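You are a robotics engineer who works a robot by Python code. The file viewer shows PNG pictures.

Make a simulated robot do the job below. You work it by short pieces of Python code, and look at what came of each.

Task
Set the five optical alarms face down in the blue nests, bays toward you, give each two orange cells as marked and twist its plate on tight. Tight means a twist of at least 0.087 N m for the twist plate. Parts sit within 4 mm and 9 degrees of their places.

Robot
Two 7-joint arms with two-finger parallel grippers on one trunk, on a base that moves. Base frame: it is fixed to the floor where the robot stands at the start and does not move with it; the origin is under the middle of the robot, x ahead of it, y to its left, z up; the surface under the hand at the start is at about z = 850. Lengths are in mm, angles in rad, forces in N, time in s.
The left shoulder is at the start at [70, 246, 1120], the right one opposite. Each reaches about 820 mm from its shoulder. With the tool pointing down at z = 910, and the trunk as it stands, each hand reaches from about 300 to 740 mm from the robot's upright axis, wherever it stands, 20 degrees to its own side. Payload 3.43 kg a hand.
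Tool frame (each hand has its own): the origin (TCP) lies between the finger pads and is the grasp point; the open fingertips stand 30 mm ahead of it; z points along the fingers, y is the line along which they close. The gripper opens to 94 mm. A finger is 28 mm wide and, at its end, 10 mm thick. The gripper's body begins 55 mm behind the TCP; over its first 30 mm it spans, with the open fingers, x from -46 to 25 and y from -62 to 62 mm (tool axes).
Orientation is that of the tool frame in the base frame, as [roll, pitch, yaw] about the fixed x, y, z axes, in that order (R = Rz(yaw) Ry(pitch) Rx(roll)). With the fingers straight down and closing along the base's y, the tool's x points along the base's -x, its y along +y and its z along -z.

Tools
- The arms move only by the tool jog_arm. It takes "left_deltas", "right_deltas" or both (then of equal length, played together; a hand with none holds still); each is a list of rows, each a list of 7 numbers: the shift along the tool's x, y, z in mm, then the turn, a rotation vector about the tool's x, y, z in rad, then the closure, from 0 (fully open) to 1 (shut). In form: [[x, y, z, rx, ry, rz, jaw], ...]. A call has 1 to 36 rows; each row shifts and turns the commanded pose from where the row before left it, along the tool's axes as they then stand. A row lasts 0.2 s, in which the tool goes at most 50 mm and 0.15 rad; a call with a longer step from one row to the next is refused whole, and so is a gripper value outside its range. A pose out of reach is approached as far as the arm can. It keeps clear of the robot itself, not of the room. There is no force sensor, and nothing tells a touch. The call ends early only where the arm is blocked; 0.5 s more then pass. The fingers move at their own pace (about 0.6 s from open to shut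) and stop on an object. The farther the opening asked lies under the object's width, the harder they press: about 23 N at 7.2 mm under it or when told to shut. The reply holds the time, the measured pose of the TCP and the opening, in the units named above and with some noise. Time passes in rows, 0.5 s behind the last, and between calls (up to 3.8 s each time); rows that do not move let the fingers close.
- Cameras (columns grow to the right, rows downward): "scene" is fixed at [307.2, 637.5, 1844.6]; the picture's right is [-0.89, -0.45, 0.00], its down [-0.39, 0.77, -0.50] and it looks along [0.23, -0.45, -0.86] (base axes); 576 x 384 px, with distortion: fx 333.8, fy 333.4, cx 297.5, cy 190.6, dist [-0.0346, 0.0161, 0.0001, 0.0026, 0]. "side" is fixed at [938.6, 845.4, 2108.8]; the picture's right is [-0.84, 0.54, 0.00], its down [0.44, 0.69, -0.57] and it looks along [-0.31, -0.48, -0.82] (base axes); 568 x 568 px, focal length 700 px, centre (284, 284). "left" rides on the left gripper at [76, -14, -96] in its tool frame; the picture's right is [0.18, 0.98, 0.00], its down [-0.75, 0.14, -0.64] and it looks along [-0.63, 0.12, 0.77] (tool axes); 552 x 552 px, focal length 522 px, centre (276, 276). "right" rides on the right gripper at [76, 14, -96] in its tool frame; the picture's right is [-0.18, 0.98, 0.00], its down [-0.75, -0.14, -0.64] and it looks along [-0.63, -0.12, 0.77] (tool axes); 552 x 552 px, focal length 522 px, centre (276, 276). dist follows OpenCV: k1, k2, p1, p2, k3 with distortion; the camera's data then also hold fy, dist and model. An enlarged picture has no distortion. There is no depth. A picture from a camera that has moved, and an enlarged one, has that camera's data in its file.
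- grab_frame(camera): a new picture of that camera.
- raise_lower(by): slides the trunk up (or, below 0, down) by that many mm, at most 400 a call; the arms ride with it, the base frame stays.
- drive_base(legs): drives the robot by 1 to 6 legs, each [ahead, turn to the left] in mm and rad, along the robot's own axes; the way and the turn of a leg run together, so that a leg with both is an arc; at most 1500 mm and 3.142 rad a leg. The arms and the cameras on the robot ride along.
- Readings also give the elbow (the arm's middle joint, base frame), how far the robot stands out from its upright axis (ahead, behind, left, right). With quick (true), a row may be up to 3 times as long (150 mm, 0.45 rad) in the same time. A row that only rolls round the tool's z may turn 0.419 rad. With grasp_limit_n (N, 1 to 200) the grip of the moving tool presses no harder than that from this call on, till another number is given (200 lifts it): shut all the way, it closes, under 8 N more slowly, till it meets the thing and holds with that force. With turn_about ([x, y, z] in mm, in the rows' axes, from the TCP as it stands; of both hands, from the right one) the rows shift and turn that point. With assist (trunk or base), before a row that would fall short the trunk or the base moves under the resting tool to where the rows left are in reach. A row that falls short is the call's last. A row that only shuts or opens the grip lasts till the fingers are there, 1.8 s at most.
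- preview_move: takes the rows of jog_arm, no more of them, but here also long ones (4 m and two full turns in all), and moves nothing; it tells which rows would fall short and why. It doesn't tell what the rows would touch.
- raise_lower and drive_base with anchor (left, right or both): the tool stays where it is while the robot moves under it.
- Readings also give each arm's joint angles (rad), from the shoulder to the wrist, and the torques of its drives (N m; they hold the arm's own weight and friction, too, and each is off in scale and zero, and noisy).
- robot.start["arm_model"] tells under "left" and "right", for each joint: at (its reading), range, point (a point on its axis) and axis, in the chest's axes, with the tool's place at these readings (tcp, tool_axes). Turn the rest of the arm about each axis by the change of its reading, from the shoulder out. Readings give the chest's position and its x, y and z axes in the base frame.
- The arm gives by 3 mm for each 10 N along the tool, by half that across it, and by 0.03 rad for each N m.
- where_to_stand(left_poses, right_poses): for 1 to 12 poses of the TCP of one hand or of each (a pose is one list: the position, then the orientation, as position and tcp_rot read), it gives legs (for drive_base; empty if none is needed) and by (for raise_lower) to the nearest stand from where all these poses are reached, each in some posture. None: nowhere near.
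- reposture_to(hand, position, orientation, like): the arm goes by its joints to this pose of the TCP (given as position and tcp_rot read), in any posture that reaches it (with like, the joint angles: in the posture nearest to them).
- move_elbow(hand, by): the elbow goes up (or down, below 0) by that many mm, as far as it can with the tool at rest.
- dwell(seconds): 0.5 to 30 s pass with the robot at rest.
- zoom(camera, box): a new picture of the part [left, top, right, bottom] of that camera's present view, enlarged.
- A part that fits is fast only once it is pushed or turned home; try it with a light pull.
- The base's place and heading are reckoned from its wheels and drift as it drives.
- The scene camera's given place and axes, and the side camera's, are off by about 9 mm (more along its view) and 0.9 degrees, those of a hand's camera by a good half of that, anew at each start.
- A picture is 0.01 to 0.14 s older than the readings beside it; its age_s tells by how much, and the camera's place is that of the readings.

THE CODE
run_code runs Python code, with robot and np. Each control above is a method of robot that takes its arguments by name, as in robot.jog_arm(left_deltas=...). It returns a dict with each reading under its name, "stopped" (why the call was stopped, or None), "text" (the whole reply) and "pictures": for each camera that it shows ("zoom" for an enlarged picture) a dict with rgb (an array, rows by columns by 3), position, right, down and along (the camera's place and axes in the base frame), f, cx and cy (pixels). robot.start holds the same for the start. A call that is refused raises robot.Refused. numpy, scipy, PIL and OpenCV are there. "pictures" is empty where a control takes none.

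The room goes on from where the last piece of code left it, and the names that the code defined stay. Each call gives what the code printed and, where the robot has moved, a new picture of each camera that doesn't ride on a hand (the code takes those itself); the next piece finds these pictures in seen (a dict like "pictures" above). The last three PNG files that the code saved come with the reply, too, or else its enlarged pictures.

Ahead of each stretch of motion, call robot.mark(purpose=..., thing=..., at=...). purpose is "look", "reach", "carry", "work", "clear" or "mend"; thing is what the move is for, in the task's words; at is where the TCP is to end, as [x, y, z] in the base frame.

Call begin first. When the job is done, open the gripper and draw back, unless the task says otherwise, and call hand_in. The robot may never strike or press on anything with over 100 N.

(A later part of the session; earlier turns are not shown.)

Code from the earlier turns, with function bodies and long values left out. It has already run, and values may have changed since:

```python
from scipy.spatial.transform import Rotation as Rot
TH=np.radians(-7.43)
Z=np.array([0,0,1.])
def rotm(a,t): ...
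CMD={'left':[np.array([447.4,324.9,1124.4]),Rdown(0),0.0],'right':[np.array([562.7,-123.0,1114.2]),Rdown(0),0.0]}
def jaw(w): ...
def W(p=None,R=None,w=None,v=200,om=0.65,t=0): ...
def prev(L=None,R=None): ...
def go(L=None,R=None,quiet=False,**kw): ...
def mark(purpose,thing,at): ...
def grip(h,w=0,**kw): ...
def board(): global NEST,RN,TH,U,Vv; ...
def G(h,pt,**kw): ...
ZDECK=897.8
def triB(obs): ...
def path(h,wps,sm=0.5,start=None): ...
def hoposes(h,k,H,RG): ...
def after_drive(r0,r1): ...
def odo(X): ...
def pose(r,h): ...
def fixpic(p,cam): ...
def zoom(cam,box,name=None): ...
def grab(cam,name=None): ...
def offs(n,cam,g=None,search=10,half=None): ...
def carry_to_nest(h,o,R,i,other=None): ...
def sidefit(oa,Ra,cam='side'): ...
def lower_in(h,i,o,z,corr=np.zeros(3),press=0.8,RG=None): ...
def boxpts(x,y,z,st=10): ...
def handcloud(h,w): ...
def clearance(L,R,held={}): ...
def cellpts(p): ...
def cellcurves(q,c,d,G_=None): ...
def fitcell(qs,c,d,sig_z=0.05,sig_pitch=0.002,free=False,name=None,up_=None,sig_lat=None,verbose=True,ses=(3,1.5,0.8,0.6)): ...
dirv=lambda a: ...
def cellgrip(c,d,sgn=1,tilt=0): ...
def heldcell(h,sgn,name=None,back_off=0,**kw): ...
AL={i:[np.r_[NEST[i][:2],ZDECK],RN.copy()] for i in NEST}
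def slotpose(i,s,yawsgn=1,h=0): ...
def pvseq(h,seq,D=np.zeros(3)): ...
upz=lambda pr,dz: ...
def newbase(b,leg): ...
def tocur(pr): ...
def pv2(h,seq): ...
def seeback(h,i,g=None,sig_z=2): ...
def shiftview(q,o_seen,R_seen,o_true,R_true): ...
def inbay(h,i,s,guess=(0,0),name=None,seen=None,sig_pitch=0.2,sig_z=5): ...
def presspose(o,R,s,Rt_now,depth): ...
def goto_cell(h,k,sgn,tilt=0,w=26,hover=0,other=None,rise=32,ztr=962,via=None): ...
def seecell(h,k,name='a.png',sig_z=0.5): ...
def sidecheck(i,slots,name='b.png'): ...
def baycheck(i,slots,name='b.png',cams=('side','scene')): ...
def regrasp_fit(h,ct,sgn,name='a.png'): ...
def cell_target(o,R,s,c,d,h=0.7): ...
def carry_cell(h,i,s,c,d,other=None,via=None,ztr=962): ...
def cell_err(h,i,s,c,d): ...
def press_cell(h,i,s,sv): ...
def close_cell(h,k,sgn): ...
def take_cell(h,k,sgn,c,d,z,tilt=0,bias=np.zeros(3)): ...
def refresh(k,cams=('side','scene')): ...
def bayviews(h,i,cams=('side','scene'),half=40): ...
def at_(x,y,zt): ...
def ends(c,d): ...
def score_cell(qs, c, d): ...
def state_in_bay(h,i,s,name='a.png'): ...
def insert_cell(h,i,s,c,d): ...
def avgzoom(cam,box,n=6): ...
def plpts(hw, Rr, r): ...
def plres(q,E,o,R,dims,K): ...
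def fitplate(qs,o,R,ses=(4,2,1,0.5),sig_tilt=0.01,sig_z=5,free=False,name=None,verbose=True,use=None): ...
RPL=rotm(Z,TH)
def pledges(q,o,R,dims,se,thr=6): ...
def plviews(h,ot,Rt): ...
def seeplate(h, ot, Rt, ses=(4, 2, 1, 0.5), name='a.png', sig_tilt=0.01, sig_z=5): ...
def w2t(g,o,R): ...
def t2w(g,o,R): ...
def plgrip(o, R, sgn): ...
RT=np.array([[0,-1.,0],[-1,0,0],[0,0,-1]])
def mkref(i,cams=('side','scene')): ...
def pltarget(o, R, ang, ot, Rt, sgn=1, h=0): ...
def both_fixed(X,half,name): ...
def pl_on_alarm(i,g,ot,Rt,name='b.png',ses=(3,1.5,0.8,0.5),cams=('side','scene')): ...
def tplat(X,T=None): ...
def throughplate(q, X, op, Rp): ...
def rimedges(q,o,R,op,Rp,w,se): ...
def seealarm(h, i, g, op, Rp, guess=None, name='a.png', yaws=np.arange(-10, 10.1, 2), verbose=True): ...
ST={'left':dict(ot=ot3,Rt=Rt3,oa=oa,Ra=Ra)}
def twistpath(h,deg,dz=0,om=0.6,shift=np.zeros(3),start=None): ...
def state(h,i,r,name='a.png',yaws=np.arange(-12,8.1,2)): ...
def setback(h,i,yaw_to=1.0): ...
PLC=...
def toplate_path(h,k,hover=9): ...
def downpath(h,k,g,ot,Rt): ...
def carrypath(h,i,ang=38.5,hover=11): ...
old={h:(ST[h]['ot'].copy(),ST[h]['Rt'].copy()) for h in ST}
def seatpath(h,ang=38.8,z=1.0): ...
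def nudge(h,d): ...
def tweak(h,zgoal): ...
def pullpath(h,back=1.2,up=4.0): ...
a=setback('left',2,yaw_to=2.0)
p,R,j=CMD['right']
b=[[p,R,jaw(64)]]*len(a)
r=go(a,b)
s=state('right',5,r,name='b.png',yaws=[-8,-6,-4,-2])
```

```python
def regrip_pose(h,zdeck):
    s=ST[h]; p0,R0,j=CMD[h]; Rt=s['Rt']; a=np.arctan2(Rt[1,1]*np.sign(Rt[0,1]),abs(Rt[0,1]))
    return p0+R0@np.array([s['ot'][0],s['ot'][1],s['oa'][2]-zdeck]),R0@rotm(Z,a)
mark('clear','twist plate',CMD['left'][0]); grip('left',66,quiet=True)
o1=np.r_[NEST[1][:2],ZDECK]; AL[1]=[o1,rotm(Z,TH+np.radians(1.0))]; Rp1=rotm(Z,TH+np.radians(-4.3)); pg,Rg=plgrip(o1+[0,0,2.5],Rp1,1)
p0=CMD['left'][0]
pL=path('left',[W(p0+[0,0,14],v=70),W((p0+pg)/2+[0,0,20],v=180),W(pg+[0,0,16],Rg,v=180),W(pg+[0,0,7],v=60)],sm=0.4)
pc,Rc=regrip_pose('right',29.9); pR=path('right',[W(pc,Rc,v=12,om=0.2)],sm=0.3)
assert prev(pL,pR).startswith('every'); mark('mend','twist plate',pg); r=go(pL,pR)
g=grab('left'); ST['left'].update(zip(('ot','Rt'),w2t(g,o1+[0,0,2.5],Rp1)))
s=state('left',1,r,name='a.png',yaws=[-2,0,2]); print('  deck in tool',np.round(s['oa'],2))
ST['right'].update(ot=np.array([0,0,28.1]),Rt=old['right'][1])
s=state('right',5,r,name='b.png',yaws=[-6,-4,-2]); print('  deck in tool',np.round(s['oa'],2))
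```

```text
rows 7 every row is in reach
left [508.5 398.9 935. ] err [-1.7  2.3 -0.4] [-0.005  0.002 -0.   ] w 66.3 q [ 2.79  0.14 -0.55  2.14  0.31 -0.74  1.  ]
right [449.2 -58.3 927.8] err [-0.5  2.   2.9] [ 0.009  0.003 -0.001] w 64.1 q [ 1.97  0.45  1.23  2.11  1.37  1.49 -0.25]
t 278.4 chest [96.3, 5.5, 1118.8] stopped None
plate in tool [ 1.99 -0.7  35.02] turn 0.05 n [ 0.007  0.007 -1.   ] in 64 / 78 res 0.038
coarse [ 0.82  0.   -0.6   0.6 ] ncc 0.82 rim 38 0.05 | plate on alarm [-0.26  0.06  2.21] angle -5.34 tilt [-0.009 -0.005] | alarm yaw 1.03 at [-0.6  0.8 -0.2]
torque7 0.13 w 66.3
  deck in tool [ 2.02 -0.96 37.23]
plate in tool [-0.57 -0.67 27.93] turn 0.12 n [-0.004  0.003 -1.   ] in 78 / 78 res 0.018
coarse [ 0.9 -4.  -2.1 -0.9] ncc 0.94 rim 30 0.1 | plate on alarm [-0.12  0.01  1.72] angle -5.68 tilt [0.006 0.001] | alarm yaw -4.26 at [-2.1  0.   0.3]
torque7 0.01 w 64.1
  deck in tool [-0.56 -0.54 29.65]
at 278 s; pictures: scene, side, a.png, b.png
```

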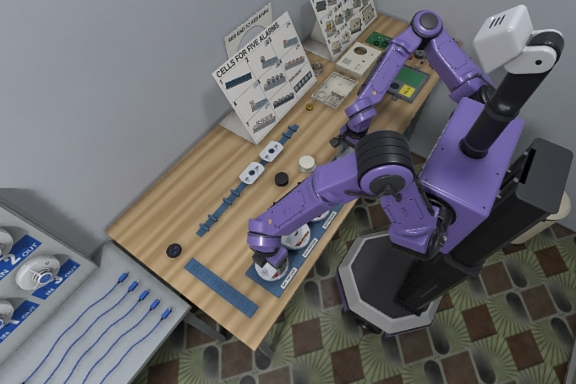

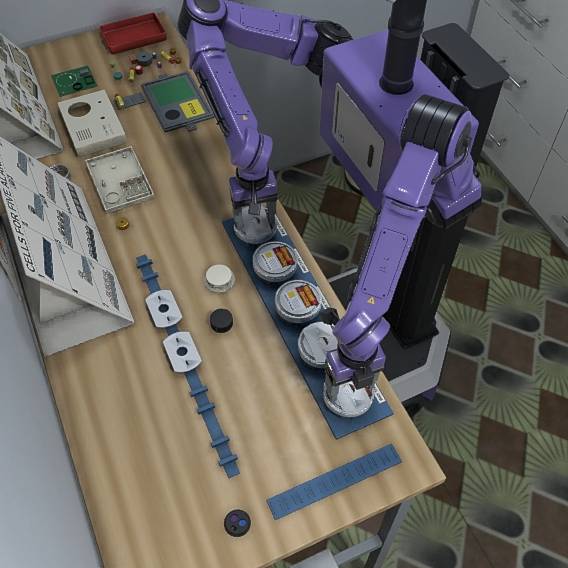

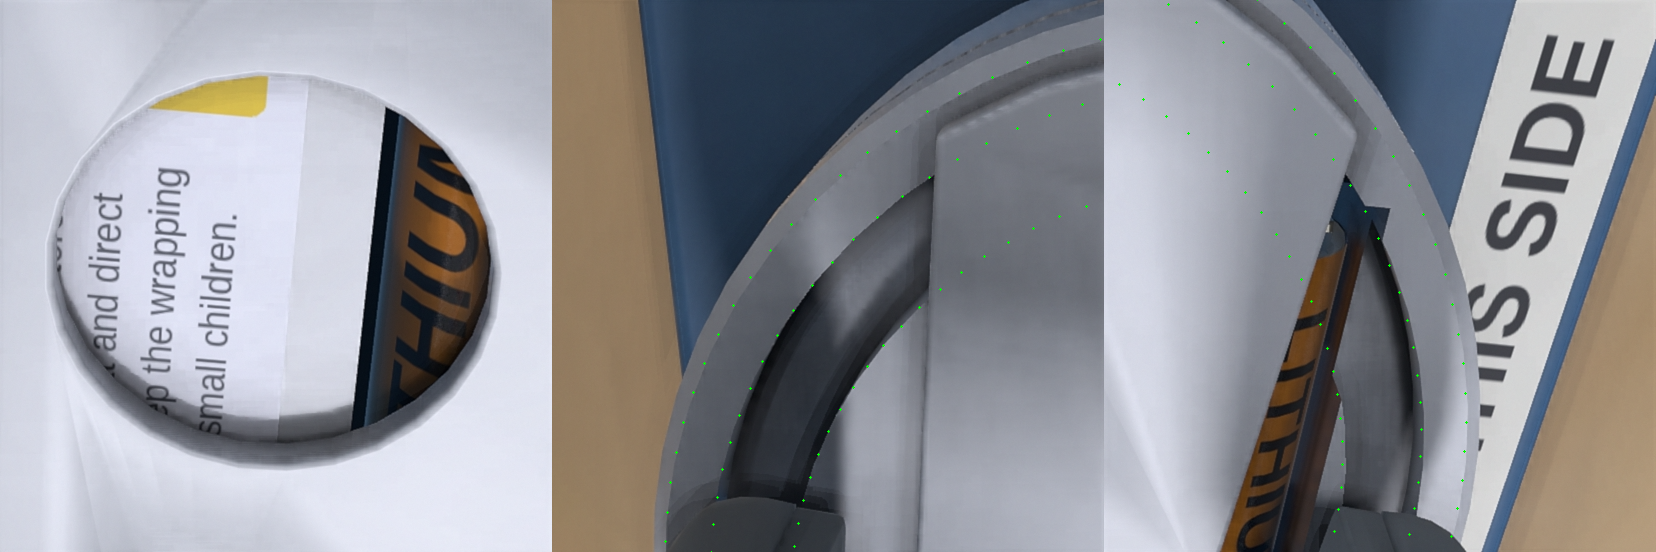

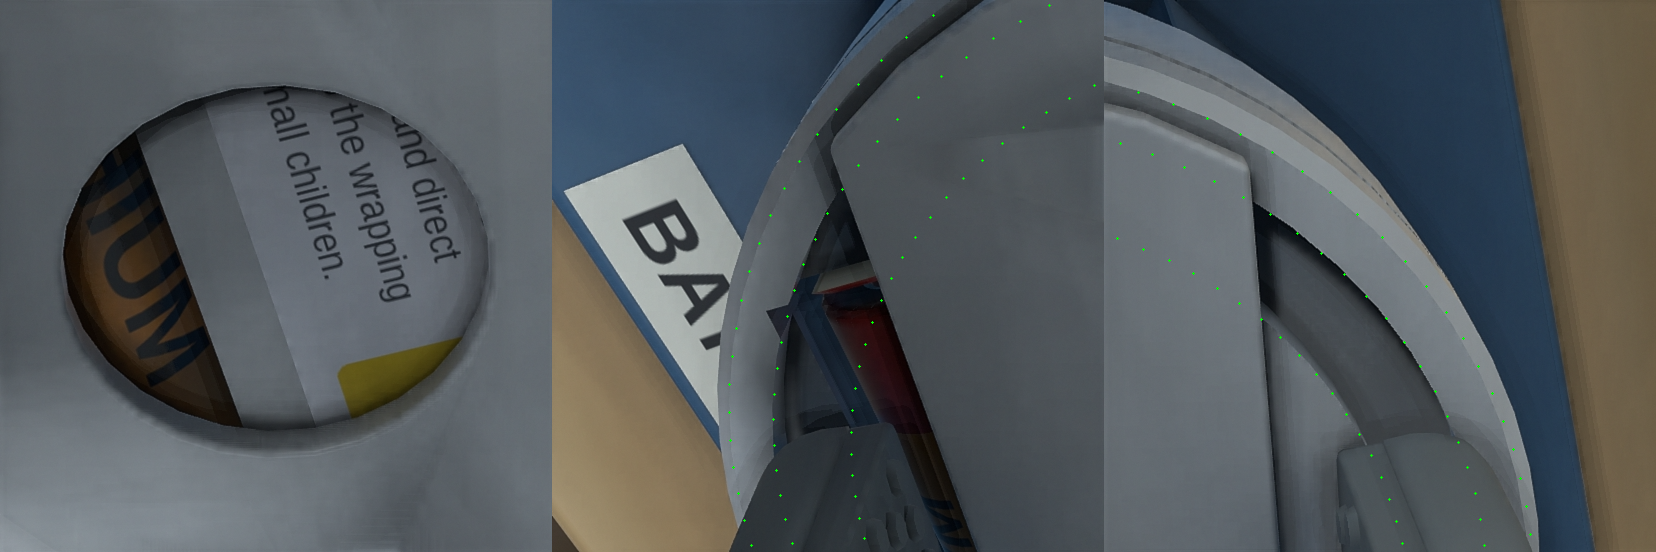

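```python
pc,Rc=regrip_pose('left',30.65); s=ST['left']; n=s['Ra'][:,2]; Rc=Rc@Rot.from_rotvec(np.cross([0,0,-1.],n)*0.6).as_matrix()
pL=path('left',[W(pc,Rc,v=16)],sm=0.3); p,R,j=CMD['right']; pR=[[p,R,1.0]]*len(pL)
r=go(pL,pR)
ST['left'].update(ot=np.array([0,0,28.4])); s=state('left',1,r,name=None,yaws=[-2,0,2]); print('  deck in tool',np.round(s['oa'],2))
s=state('right',5,r,name=None,yaws=[-6,-4,-2]); print('  deck in tool',np.round(s['oa'],2))
```

```text
left [509.1 395.3 928.3] err [-1.4  0.8 -0.5] [-0.004 -0.001  0.001] w 66.3 q [ 2.78  0.14 -0.54  2.15  0.31 -0.71  1.  ]
right [449.5 -59.1 927.7] err [-0.2  1.2  2.8] [ 0.009  0.003 -0.001] w 56.8 q [ 1.97  0.46  1.23  2.11  1.37  1.49 -0.25]
t 279.4 chest [96.3, 5.6, 1118.8] stopped None
plate in tool [-1.48  0.79 29.35] turn 0.03 n [ 0.002  0.005 -1.   ] in 59 / 75 res 0.036
coarse [ 0.73  0.   -0.6  -1.5 ] ncc 0.79 rim 31 0.05 | plate on alarm [-0.24  0.31  2.2 ] angle -5.37 tilt [-0.004  0.001] | alarm yaw 1.07 at [-0.8 -0.8 -1. ]
torque7 0.11 w 66.3
  deck in tool [-1.2   0.52 31.55]
plate in tool [ 0.03  0.08 27.83] turn 0.1 n [-0.004  0.002 -1.   ] in 64 / 74 res 0.027
coarse [ 0.96 -4.   -1.2  -2.1 ] ncc 0.94 rim 31 0.06 | plate on alarm [-0.11  0.03  1.74] angle -5.65 tilt [0.004 0.002] | alarm yaw -4.16 at [-0.9 -0.7  1.7]
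torque7 0.02 w 56.8
  deck in tool [2.000e-02 1.900e-01 2.957e+01]
at 279 s; pictures: scene, side, 1583_zoom.png, 1584_zoom.png, 1585_zoom.png
```

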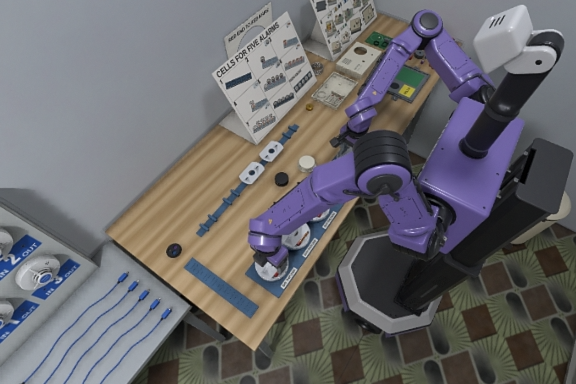

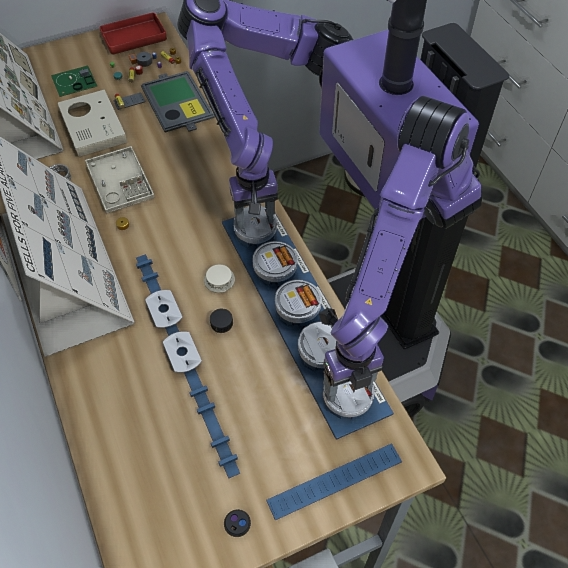

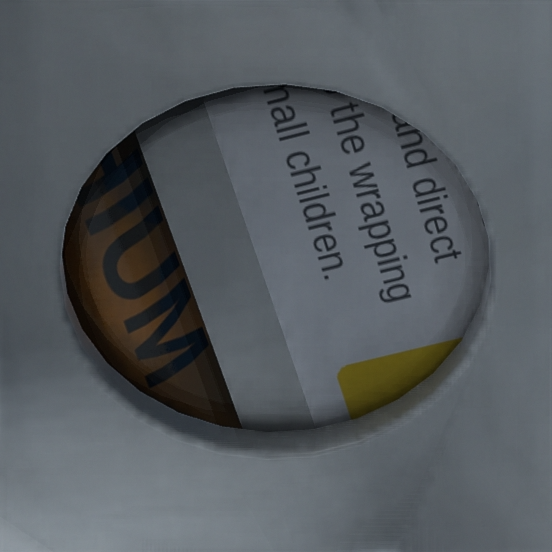

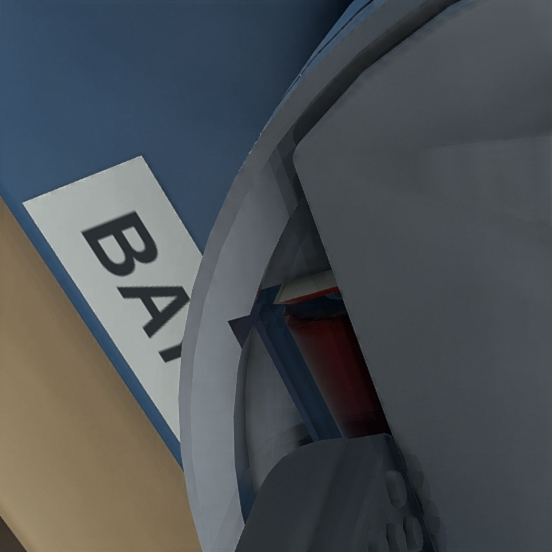

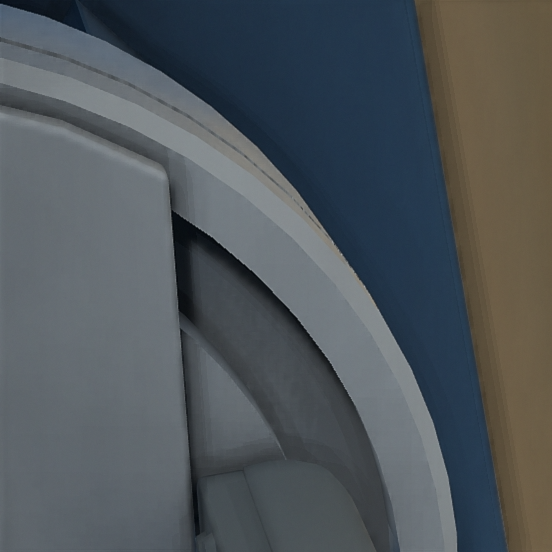

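```python
d=tweak('left',30.55); p,R,j=CMD['right']; b=[[p+[0,0,2],R,j],[p+[0,0,4.2],R,j]]
mark('work','twist plate',b[-1][0]); r=go(nudge('left',d*[.5,.5,1]),b)
s=state('left',1,r,name=None,yaws=[-2,0,2]); print('  deck in tool',np.round(s['oa'],2))
s=state('right',5,r,name='b.png',yaws=[-6,-4,-2]); print('  deck in tool',np.round(s['oa'],2))
```

```text
left [508.7 396.  926.8] err [-1.4  1.4 -1. ] [-0.004 -0.001  0.001] w 66.3 q [ 2.78  0.14 -0.54  2.15  0.31 -0.71  1.  ]
right [449.5 -59.3 931.7] err [-0.2  1.   2.6] [ 0.009  0.003 -0.001] w 56.8 q [ 1.97  0.46  1.23  2.11  1.38  1.5  -0.26]
t 280.2 chest [96.3, 5.6, 1118.8] stopped None
plate in tool [-1.08 -0.53 28.4 ] turn 0.09 n [ 0.007  0.005 -1.   ] in 62 / 77 res 0.042
coarse [ 0.78  0.   -0.   -0.9 ] ncc 0.8 rim 30 0.05 | plate on alarm [-0.28  0.08  2.19] angle -5.45 tilt [-0.007 -0.005] | alarm yaw 1.1 at [ 0.  -0.5 -0.4]
torque7 0.17 w 66.3
  deck in tool [-1.03 -0.81 30.6 ]
plate in tool [2.000e-02 5.000e-02 2.786e+01] turn 0.11 n [-0.004  0.002 -1.   ] in 63 / 76 res 0.03
coarse [ 0.64 -4.   -1.8  -2.4 ] ncc 0.94 rim 31 0.09 | plate on alarm [-0.12 -0.    1.67] angle -5.66 tilt [0.005 0.003] | alarm yaw -4.11 at [-1.   0.1  4.6]
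torque7 -0.04 w 56.8
  deck in tool [ 0.04  0.18 29.53]
at 280 s; pictures: scene, side, b.png
```

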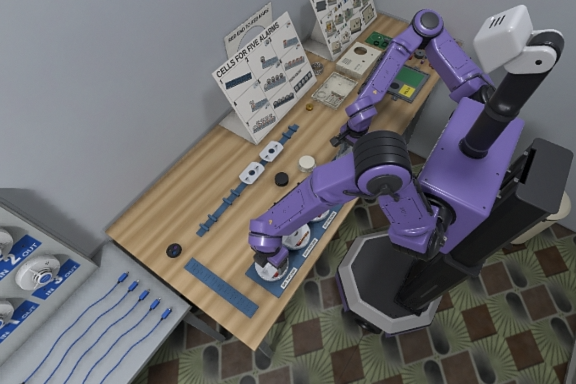

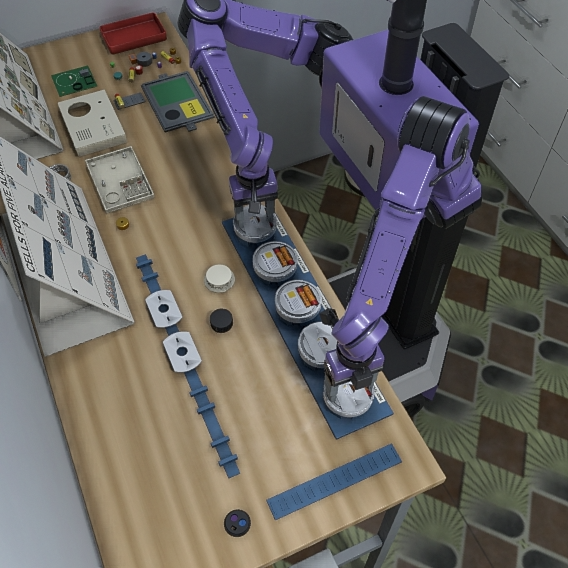

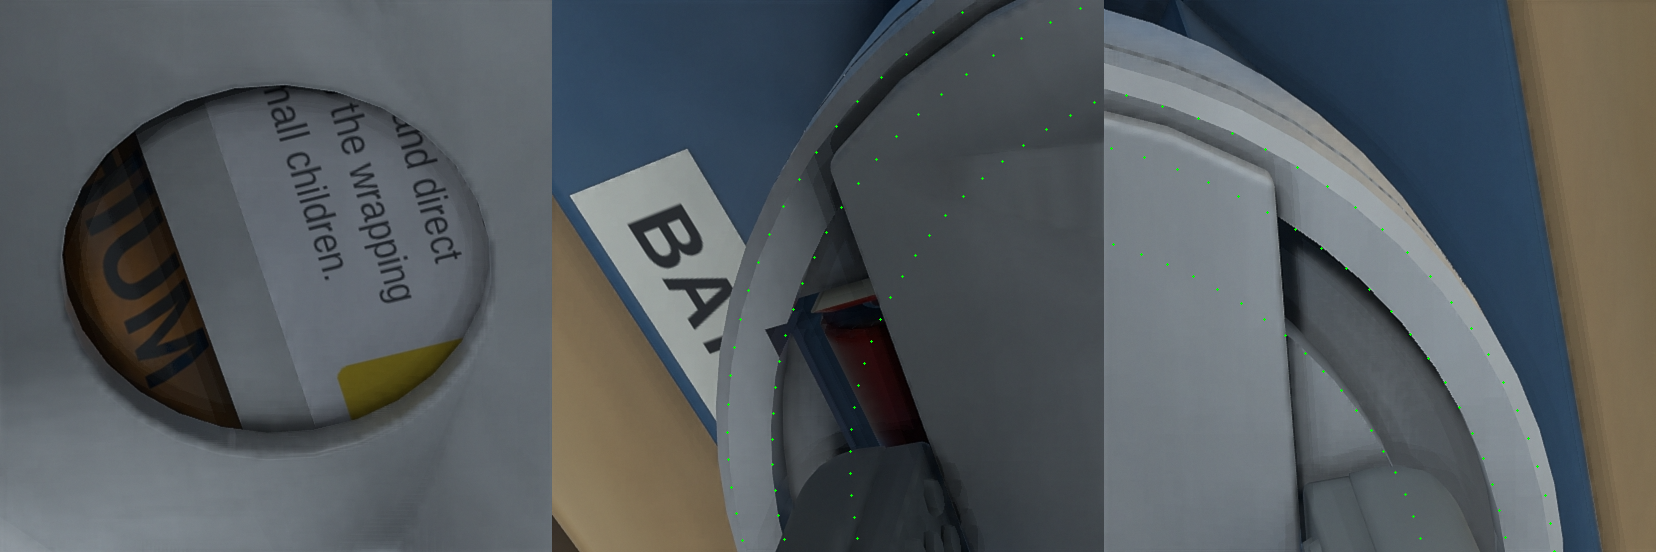

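```python
a=twistpath('right',ST['right']['ay']-2.0,dz=-0.8,om=0.7,shift=np.array([0.4,0,0])); p,R,j=a[-1]; a+=[[p-[0,0,2.5],R,j],[p-[0,0,3.9],R,j]]
p,R,j=CMD['left']; b=[[p,R,1.0]]*len(a)
mark('carry','optical alarm',a[-1][0]); r=go(b,a); print(r['left_joint torques'],r['right_joint torques'])
s=state('left',1,r,name=None,yaws=[-2,0,2]); print('  deck in tool',np.round(s['oa'],2))
s=state('right',5,r,name='b.png',yaws=[0,2,4]); print('  deck in tool',np.round(s['oa'],2))
```

```text
left [506.  396.  928.2] err [-4.1  1.4  0.4] [-0.004 -0.001  0.001] w 57.1 q [ 2.78  0.14 -0.54  2.15  0.31 -0.71  1.  ]
right [449.5 -58.6 928.4] err [-0.6  1.7  4. ] [ 0.008  0.004 -0.009] w 56.8 q [ 1.97  0.45  1.22  2.11  1.38  1.49 -0.35]
t 281.2 chest [96.2, 5.6, 1118.9] stopped None
[8.61, -3.96, -0.34, -5.96, 0.01, -0.2, 0.19] [11.98, 2.17, 8.23, -2.62, -0.14, -0.04, 0.01]
plate in tool [-8.600e-01 -1.000e-02  2.802e+01] turn -0.11 n [ 0.003 -0.    -1.   ] in 48 / 75 res 0.055
coarse [ 0.79  0.   -1.2   0.3 ] ncc 0.79 rim 29 0.15 | plate on alarm [-0.12  0.    2.4 ] angle -5.29 tilt [-0.001 -0.002] | alarm yaw 1.15 at [-1.2  0.3  0.2]
torque7 0.19 w 57.1
  deck in tool [-0.87 -0.12 30.42]
plate in tool [1.000e-02 4.000e-02 2.787e+01] turn 0.1 n [-0.004  0.002 -1.   ] in 61 / 75 res 0.033
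coarse [ 0.92  2.   -1.5  -0.3 ] ncc 0.94 rim 31 0.1 | plate on alarm [-0.12  0.01  1.68] angle -5.64 tilt [0.005 0.003] | alarm yaw 1.47 at [-1.   0.7  1.3]
torque7 0.01 w 56.8
  deck in tool [2.000e-02 1.700e-01 2.955e+01]
at 281 s; pictures: scene, side, b.png
```

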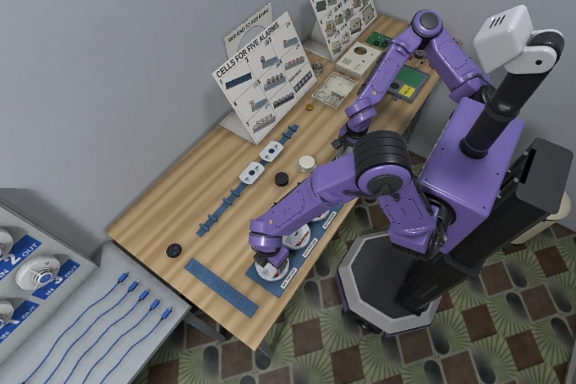

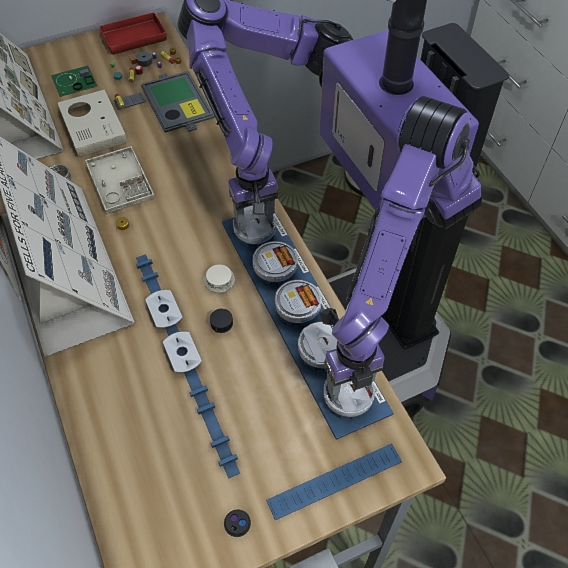

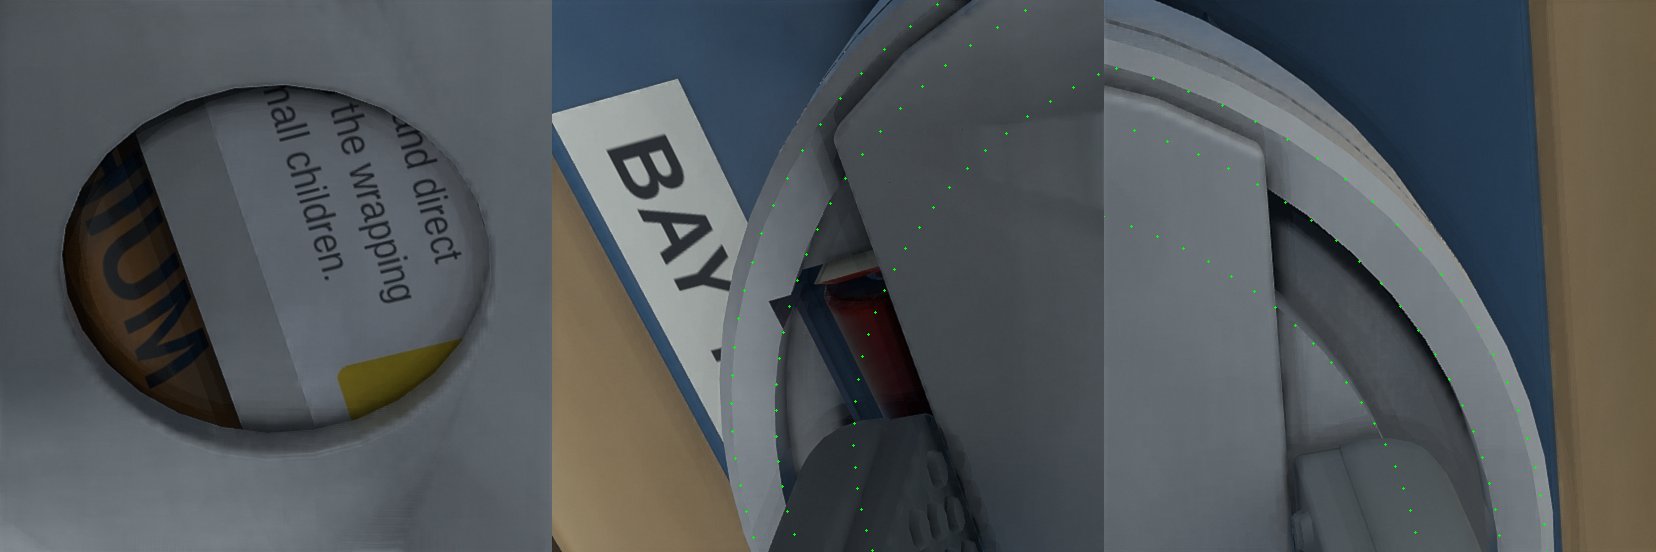

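```python
a=twistpath('left',8.0,om=0.4); a+=twistpath('left',1.3,om=0.2,start=a[-1]); p,R,j=CMD['right']; b=[[p,R,jaw(68)]]*len(a)
mark('work','twist plate',a[-1][0]); r=go(a,b); print(r['left_joint torques'],r['right_joint torques'])
s=state('left',1,r,name='a.png',yaws=[-8,-6,-4]); print('  deck in tool',np.round(s['oa'],2))
```

```text
left [507.5 396.1 927.8] err [-2.5  1.5 -0. ] [0.    0.001 0.012] w 57.1 q [ 2.79  0.17 -0.53  2.15  0.25 -0.71  0.9 ]
right [449.3 -58.6 928.4] err [-0.8  1.7  4. ] [0.007 0.004 0.001] w 68.0 q [ 1.97  0.45  1.22  2.11  1.38  1.49 -0.36]
t 282.2 chest [95.9, 5.5, 1118.9] stopped None
[8.58, -4.16, -0.11, -4.97, -0.31, -0.15, -0.1] [12.57, 1.73, 8.12, -2.57, -0.02, 0.15, 0.0]
plate in tool [-8.900e-01  2.000e-02  2.803e+01] turn -0.1 n [ 0.002  0.001 -1.   ] in 64 / 76 res 0.041
coarse [ 0.8 -8.  -0.9 -0.3] ncc 0.82 rim 28 0.1 | plate on alarm [-0.14  0.01  2.39] angle -6.47 tilt [-0.001 -0.003] | alarm yaw -6.47 at [-0.9 -0.3  0.2]
torque7 -0.1 w 57.1
  deck in tool [-0.9  -0.12 30.42]
at 282 s; pictures: scene, side, a.png
```

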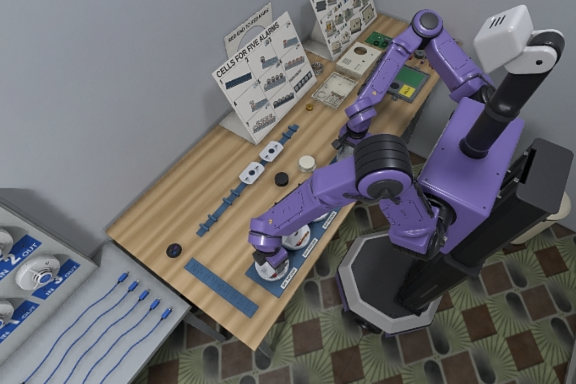

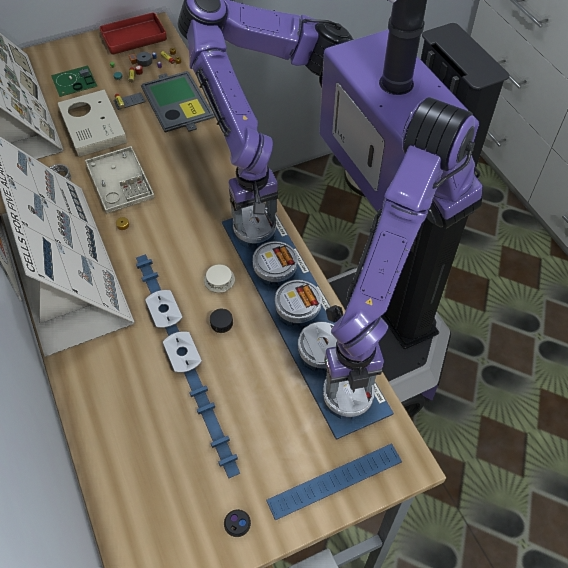

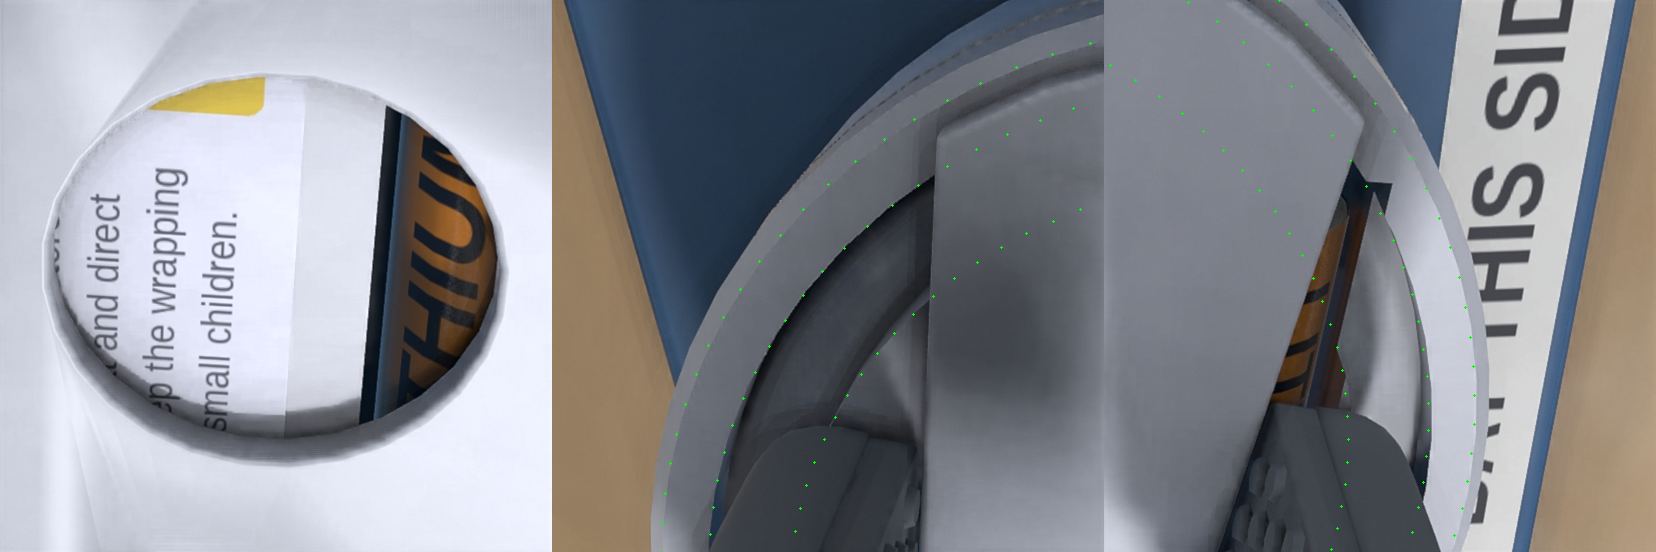

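```python
p,R,j=CMD['right']; prest=np.array([430.,-300,1030])
pR=path('right',[W(p+[0,0,30],v=90),W(p+[0,-70,75],v=200),W(prest,w=94,v=220)],sm=0.4)
a=twistpath('left',0.7,om=0.2)
assert prev(a,pR).startswith('every'); mark('work','twist plate',a[-1][0]); r=go(a,pR); print(r['left_joint torques'])
s=state('left',1,r,name='a.png',yaws=[-8,-6,-4]); print('  deck in tool',np.round(s['oa'],2))
both_fixed(np.r_[NEST[5][:2],ZDECK],62,'b.png');
```

```text
rows 10 every row is in reach
left [507.4 396.1 927.7] err [-2.5  1.5 -0.1] [-0.001  0.     0.019] w 57.1 q [ 2.79  0.17 -0.53  2.15  0.25 -0.7   0.89]
right [ 429.4 -299.7 1032.3] err [-0.6  0.3  2.3] [ 0.018 -0.    -0.   ] w 93.9 q [ 2.48  1.32  0.98  2.3   1.25  2.02 -1.23]
t 284.6 chest [96.1, 5.2, 1118.8] stopped None
[8.16, -4.43, 0.62, -4.74, -0.4, -0.51, -0.28]
plate in tool [-0.95  0.   28.  ] turn -0.39 n [-0.001  0.    -1.   ] in 60 / 75 res 0.046
coarse [ 0.79 -8.   -0.9  -1.2 ] ncc 0.82 rim 31 0.16 | plate on alarm [-0.12  0.05  2.33] angle -6.48 tilt [-0.002 -0.001] | alarm yaw -6.46 at [-1.1 -0.4 -0.7]
torque7 -0.28 w 57.1
  deck in tool [-0.91 -0.12 30.33]
at 285 s; pictures: scene, side, a.png, b.png
```

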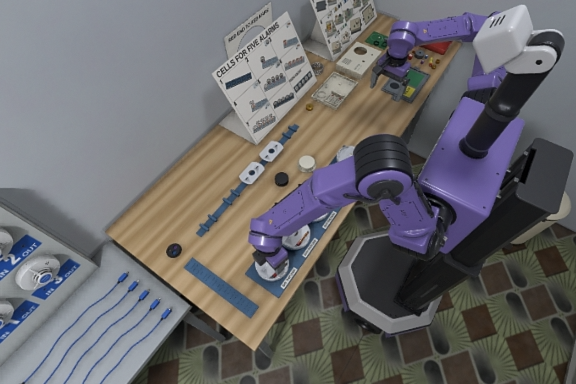

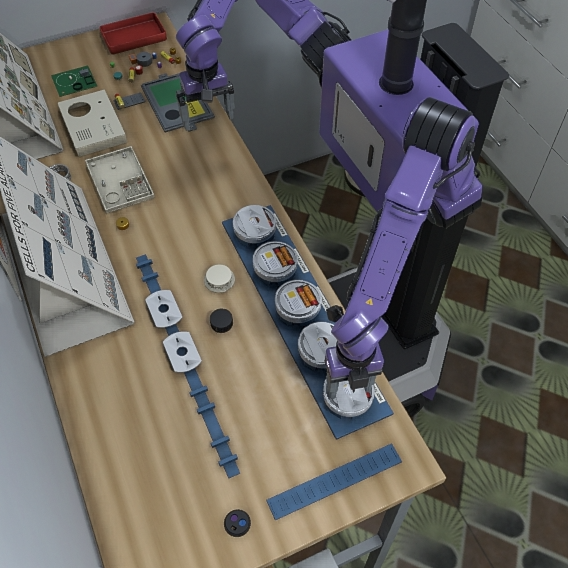

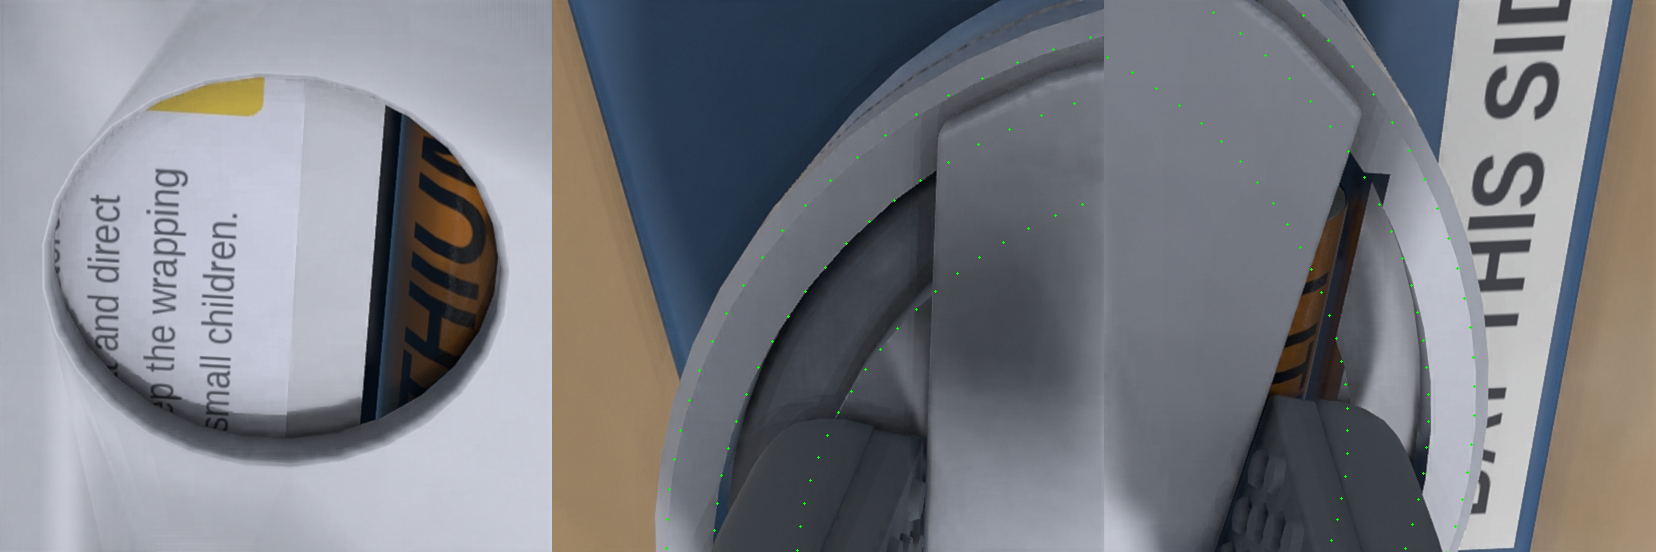

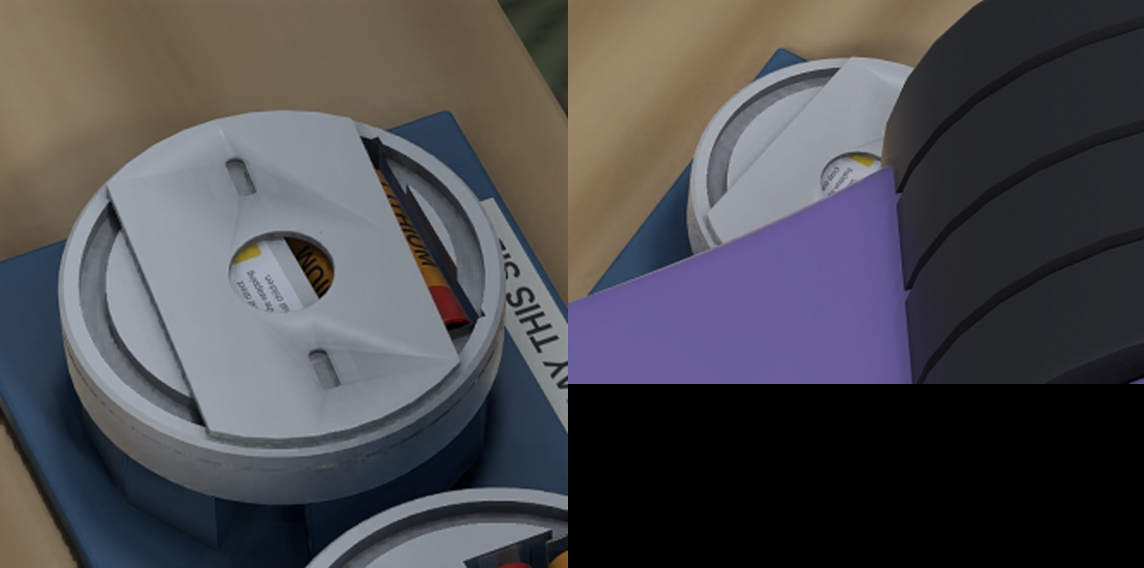

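```python
def pull_and_set(h,i,yaw_to,back=1.0):
    z0=t2w(ST[h]['g'],ST[h]['oa'],ST[h]['Ra'])[0][2]; a0=ST[h]['ang']
    a=pullpath(h,back); mark('work','twist plate',a[-1][0]); r=G(h,a)
    s=state(h,i,r,name=None,yaws=[-8,-6,-4]); z1=t2w(s['g'],s['oa'],s['Ra'])[0][2]; print('  deck in tool',np.round(s['oa'],2),'rose',round(z1-z0,1))
    assert r[h+'_grip_width']>55 and s['oa'][2]<31.5 and z1-z0>2 and abs(s['ang']-a0)<0.4
    pt=setback(h,i,yaw_to); mark('carry','optical alarm',pt[-1][0]); r=G(h,pt)
    s=state(h,i,r,name='a.png',yaws=[-2,0,2,4]); assert abs(s['ang']-a0)<0.4
pull_and_set('left',1,2.5)
```

```text
left [506.8 394.7 929. ] err [-3.2  0.1 -2.8] [ 0.003 -0.001  0.006] w 57.1 q [ 2.8   0.16 -0.53  2.16  0.25 -0.7   0.9 ]
t 285.3 chest [97.6, 5.0, 1118.4] stopped None
plate in tool [-9.600e-01  1.000e-02  2.799e+01] turn -0.39 n [-0.     0.001 -1.   ] in 62 / 74 res 0.043
coarse [ 0.79 -8.   -0.6  -0.3 ] ncc 0.82 rim 30 0.09 | plate on alarm [-0.13  0.09  2.26] angle -6.44 tilt [-0.003 -0.005] | alarm yaw -6.29 at [-0.8 -0.9  1. ]
torque7 0.01 w 57.1
  deck in tool [-0.87 -0.13 30.25] rose 1.7
Traceback (most recent call last):
  File "code157", line 8, in <module>
    pull_and_set('left',1,2.5)
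    ~~~~~~~~~~~~^^^^^^^^^^^^^^
  File "code157", line 5, in pull_and_set
    assert r[h+'_grip_width']>55 and s['oa'][2]<31.5 and z1-z0>2 and abs(s['ang']-a0)<0.4
           ^^^^^^^^^^^^^^^^^^^^^^^^^^^^^^^^^^^^^^^^^^^^^^^^^^^^^^^^^^^^^^^^^^^^^^^^^^^^^^
AssertionError
at 285 s; pictures: scene, side, 1654_zoom.png, 1655_zoom.png, 1656_zoom.png
```

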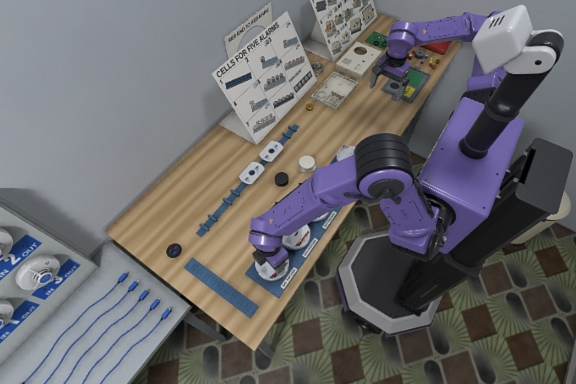

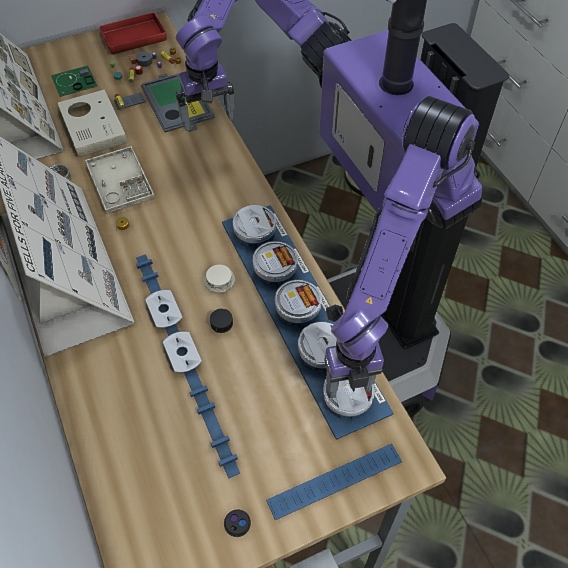

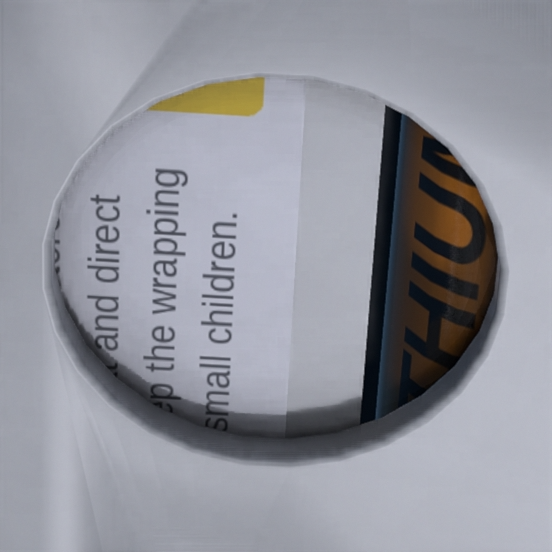

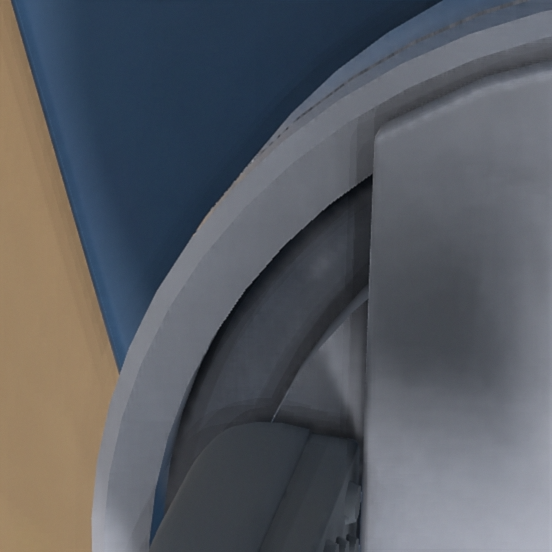

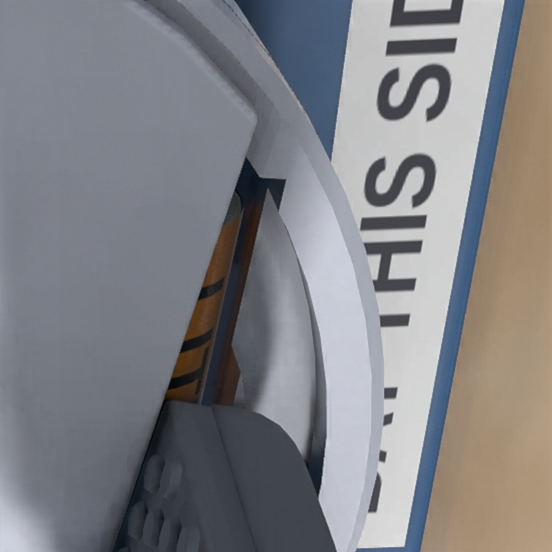

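```python
def setback2(h,yaw_to,drop=4.2,shift=np.zeros(3)):
    a=twistpath(h,ST[h]['ay']-yaw_to,dz=-0.3,om=0.8,shift=shift); p,R,j=a[-1]
    return a+[[p-[0,0,(drop-0.3)*0.65],R,j],[p-[0,0,drop-0.3],R,j]]
pt=setback2('left',2.8,drop=4.0,shift=np.array([0.5,0.4,0])); mark('carry','optical alarm',pt[-1][0]); r=G('left',pt)
s=state('left',1,r,name='a.png',yaws=[0,2,4])
```

```text
left [508.4 395.5 927.7] err [-2.2  0.5 -0.1] [ 0.    -0.004  0.003] w 57.1 q [ 2.77  0.14 -0.54  2.15  0.31 -0.7   1.  ]
t 286.2 chest [96.7, 4.7, 1118.0] stopped None
plate in tool [-1.32  0.16 28.45] turn -0.31 n [ 0.001  0.004 -1.   ] in 55 / 74 res 0.067
coarse [ 0.81  2.    0.3  -0.6 ] ncc 0.78 rim 31 0.14 | plate on alarm [-0.25  0.4   1.93] angle -6.52 tilt [-0.008 -0.003] | alarm yaw 2.75 at [ 0.3 -0.4 -0.2]
torque7 0.16 w 57.1
at 286 s; pictures: scene, side, a.png
```

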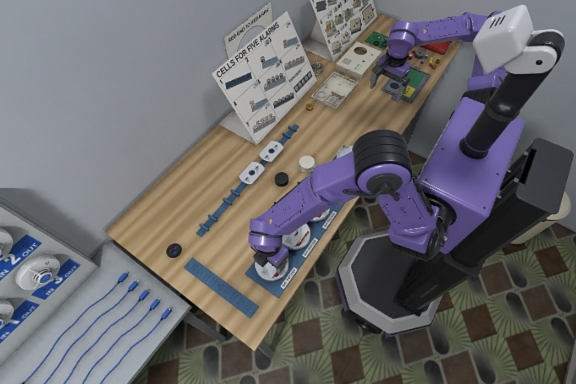

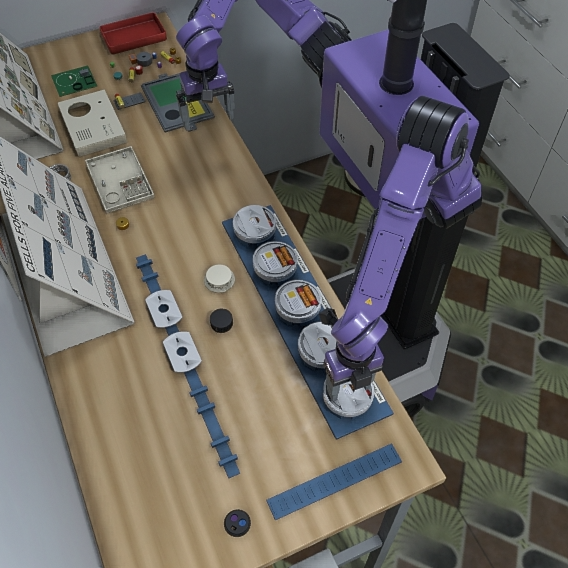

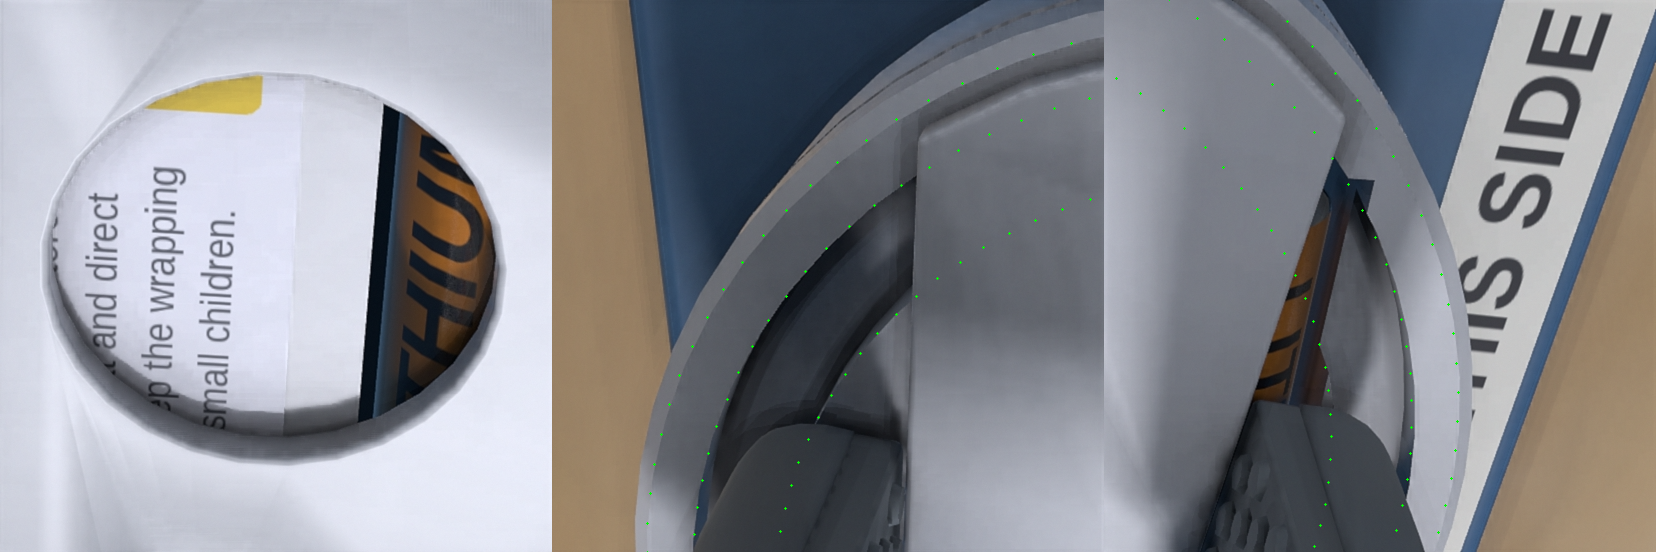

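```python
mkref(4,('side',))
mark('clear','twist plate',CMD['left'][0]); grip('left',70,quiet=True)
pg,pL=toplate_path('left',3); assert prev(pL,None).startswith('every'); print(clearance(pL,None).min())
mark('reach','twist plate',pg); G('left',pL)
g3=grab('left'); ot3,Rt3,g3=seeplate('left',*w2t(g3,PLC[3],RPL),sig_tilt=0.004,name='a.png'); print(np.round(t2w(g3,ot3,Rt3)[0],2))
o_=np.array([0,0,28.]); 
for k in(3,4):
    pg_,Rg_=plgrip(PLC[k],RPL,1); pd,Rd=pltarget(*AL[k],45,o_,RT)
    pvseq('left',[(pg_+[0,0,40],Rg_),(pg_,Rg_),(pg_+[0,0,60],Rg_),(pd+[0,0,30],Rd),(pd,Rd)]+[pltarget(*AL[k],a,o_,RT) for a in(20,-9)]+[(pd+[0,0,30],Rg_)])
```

```text
fitback n 17 res 0.025 shift [0.02 0.02 0.03] [-0.02 -0.03  0.  ]
rows 12 every row is in reach
327
left [735.6 134.8 903.5] err [-2.5 -0.5  0.3] [-0.001 -0.    -0.002] w 70.2 q [ 2.14 -0.22 -0.15  1.16  0.62 -1.18  1.81]
t 289.8 chest [97.2, 4.4, 1117.9] stopped None
plate in tool [ 0.44 -0.55 37.07] turn -0.12 n [ 0.001 -0.002 -1.   ] in 73 / 78 res 0.039
[737.91 134.81 865.87]
every row is in reach
every row is in reach
at 290 s; pictures: scene, side, a.png
```

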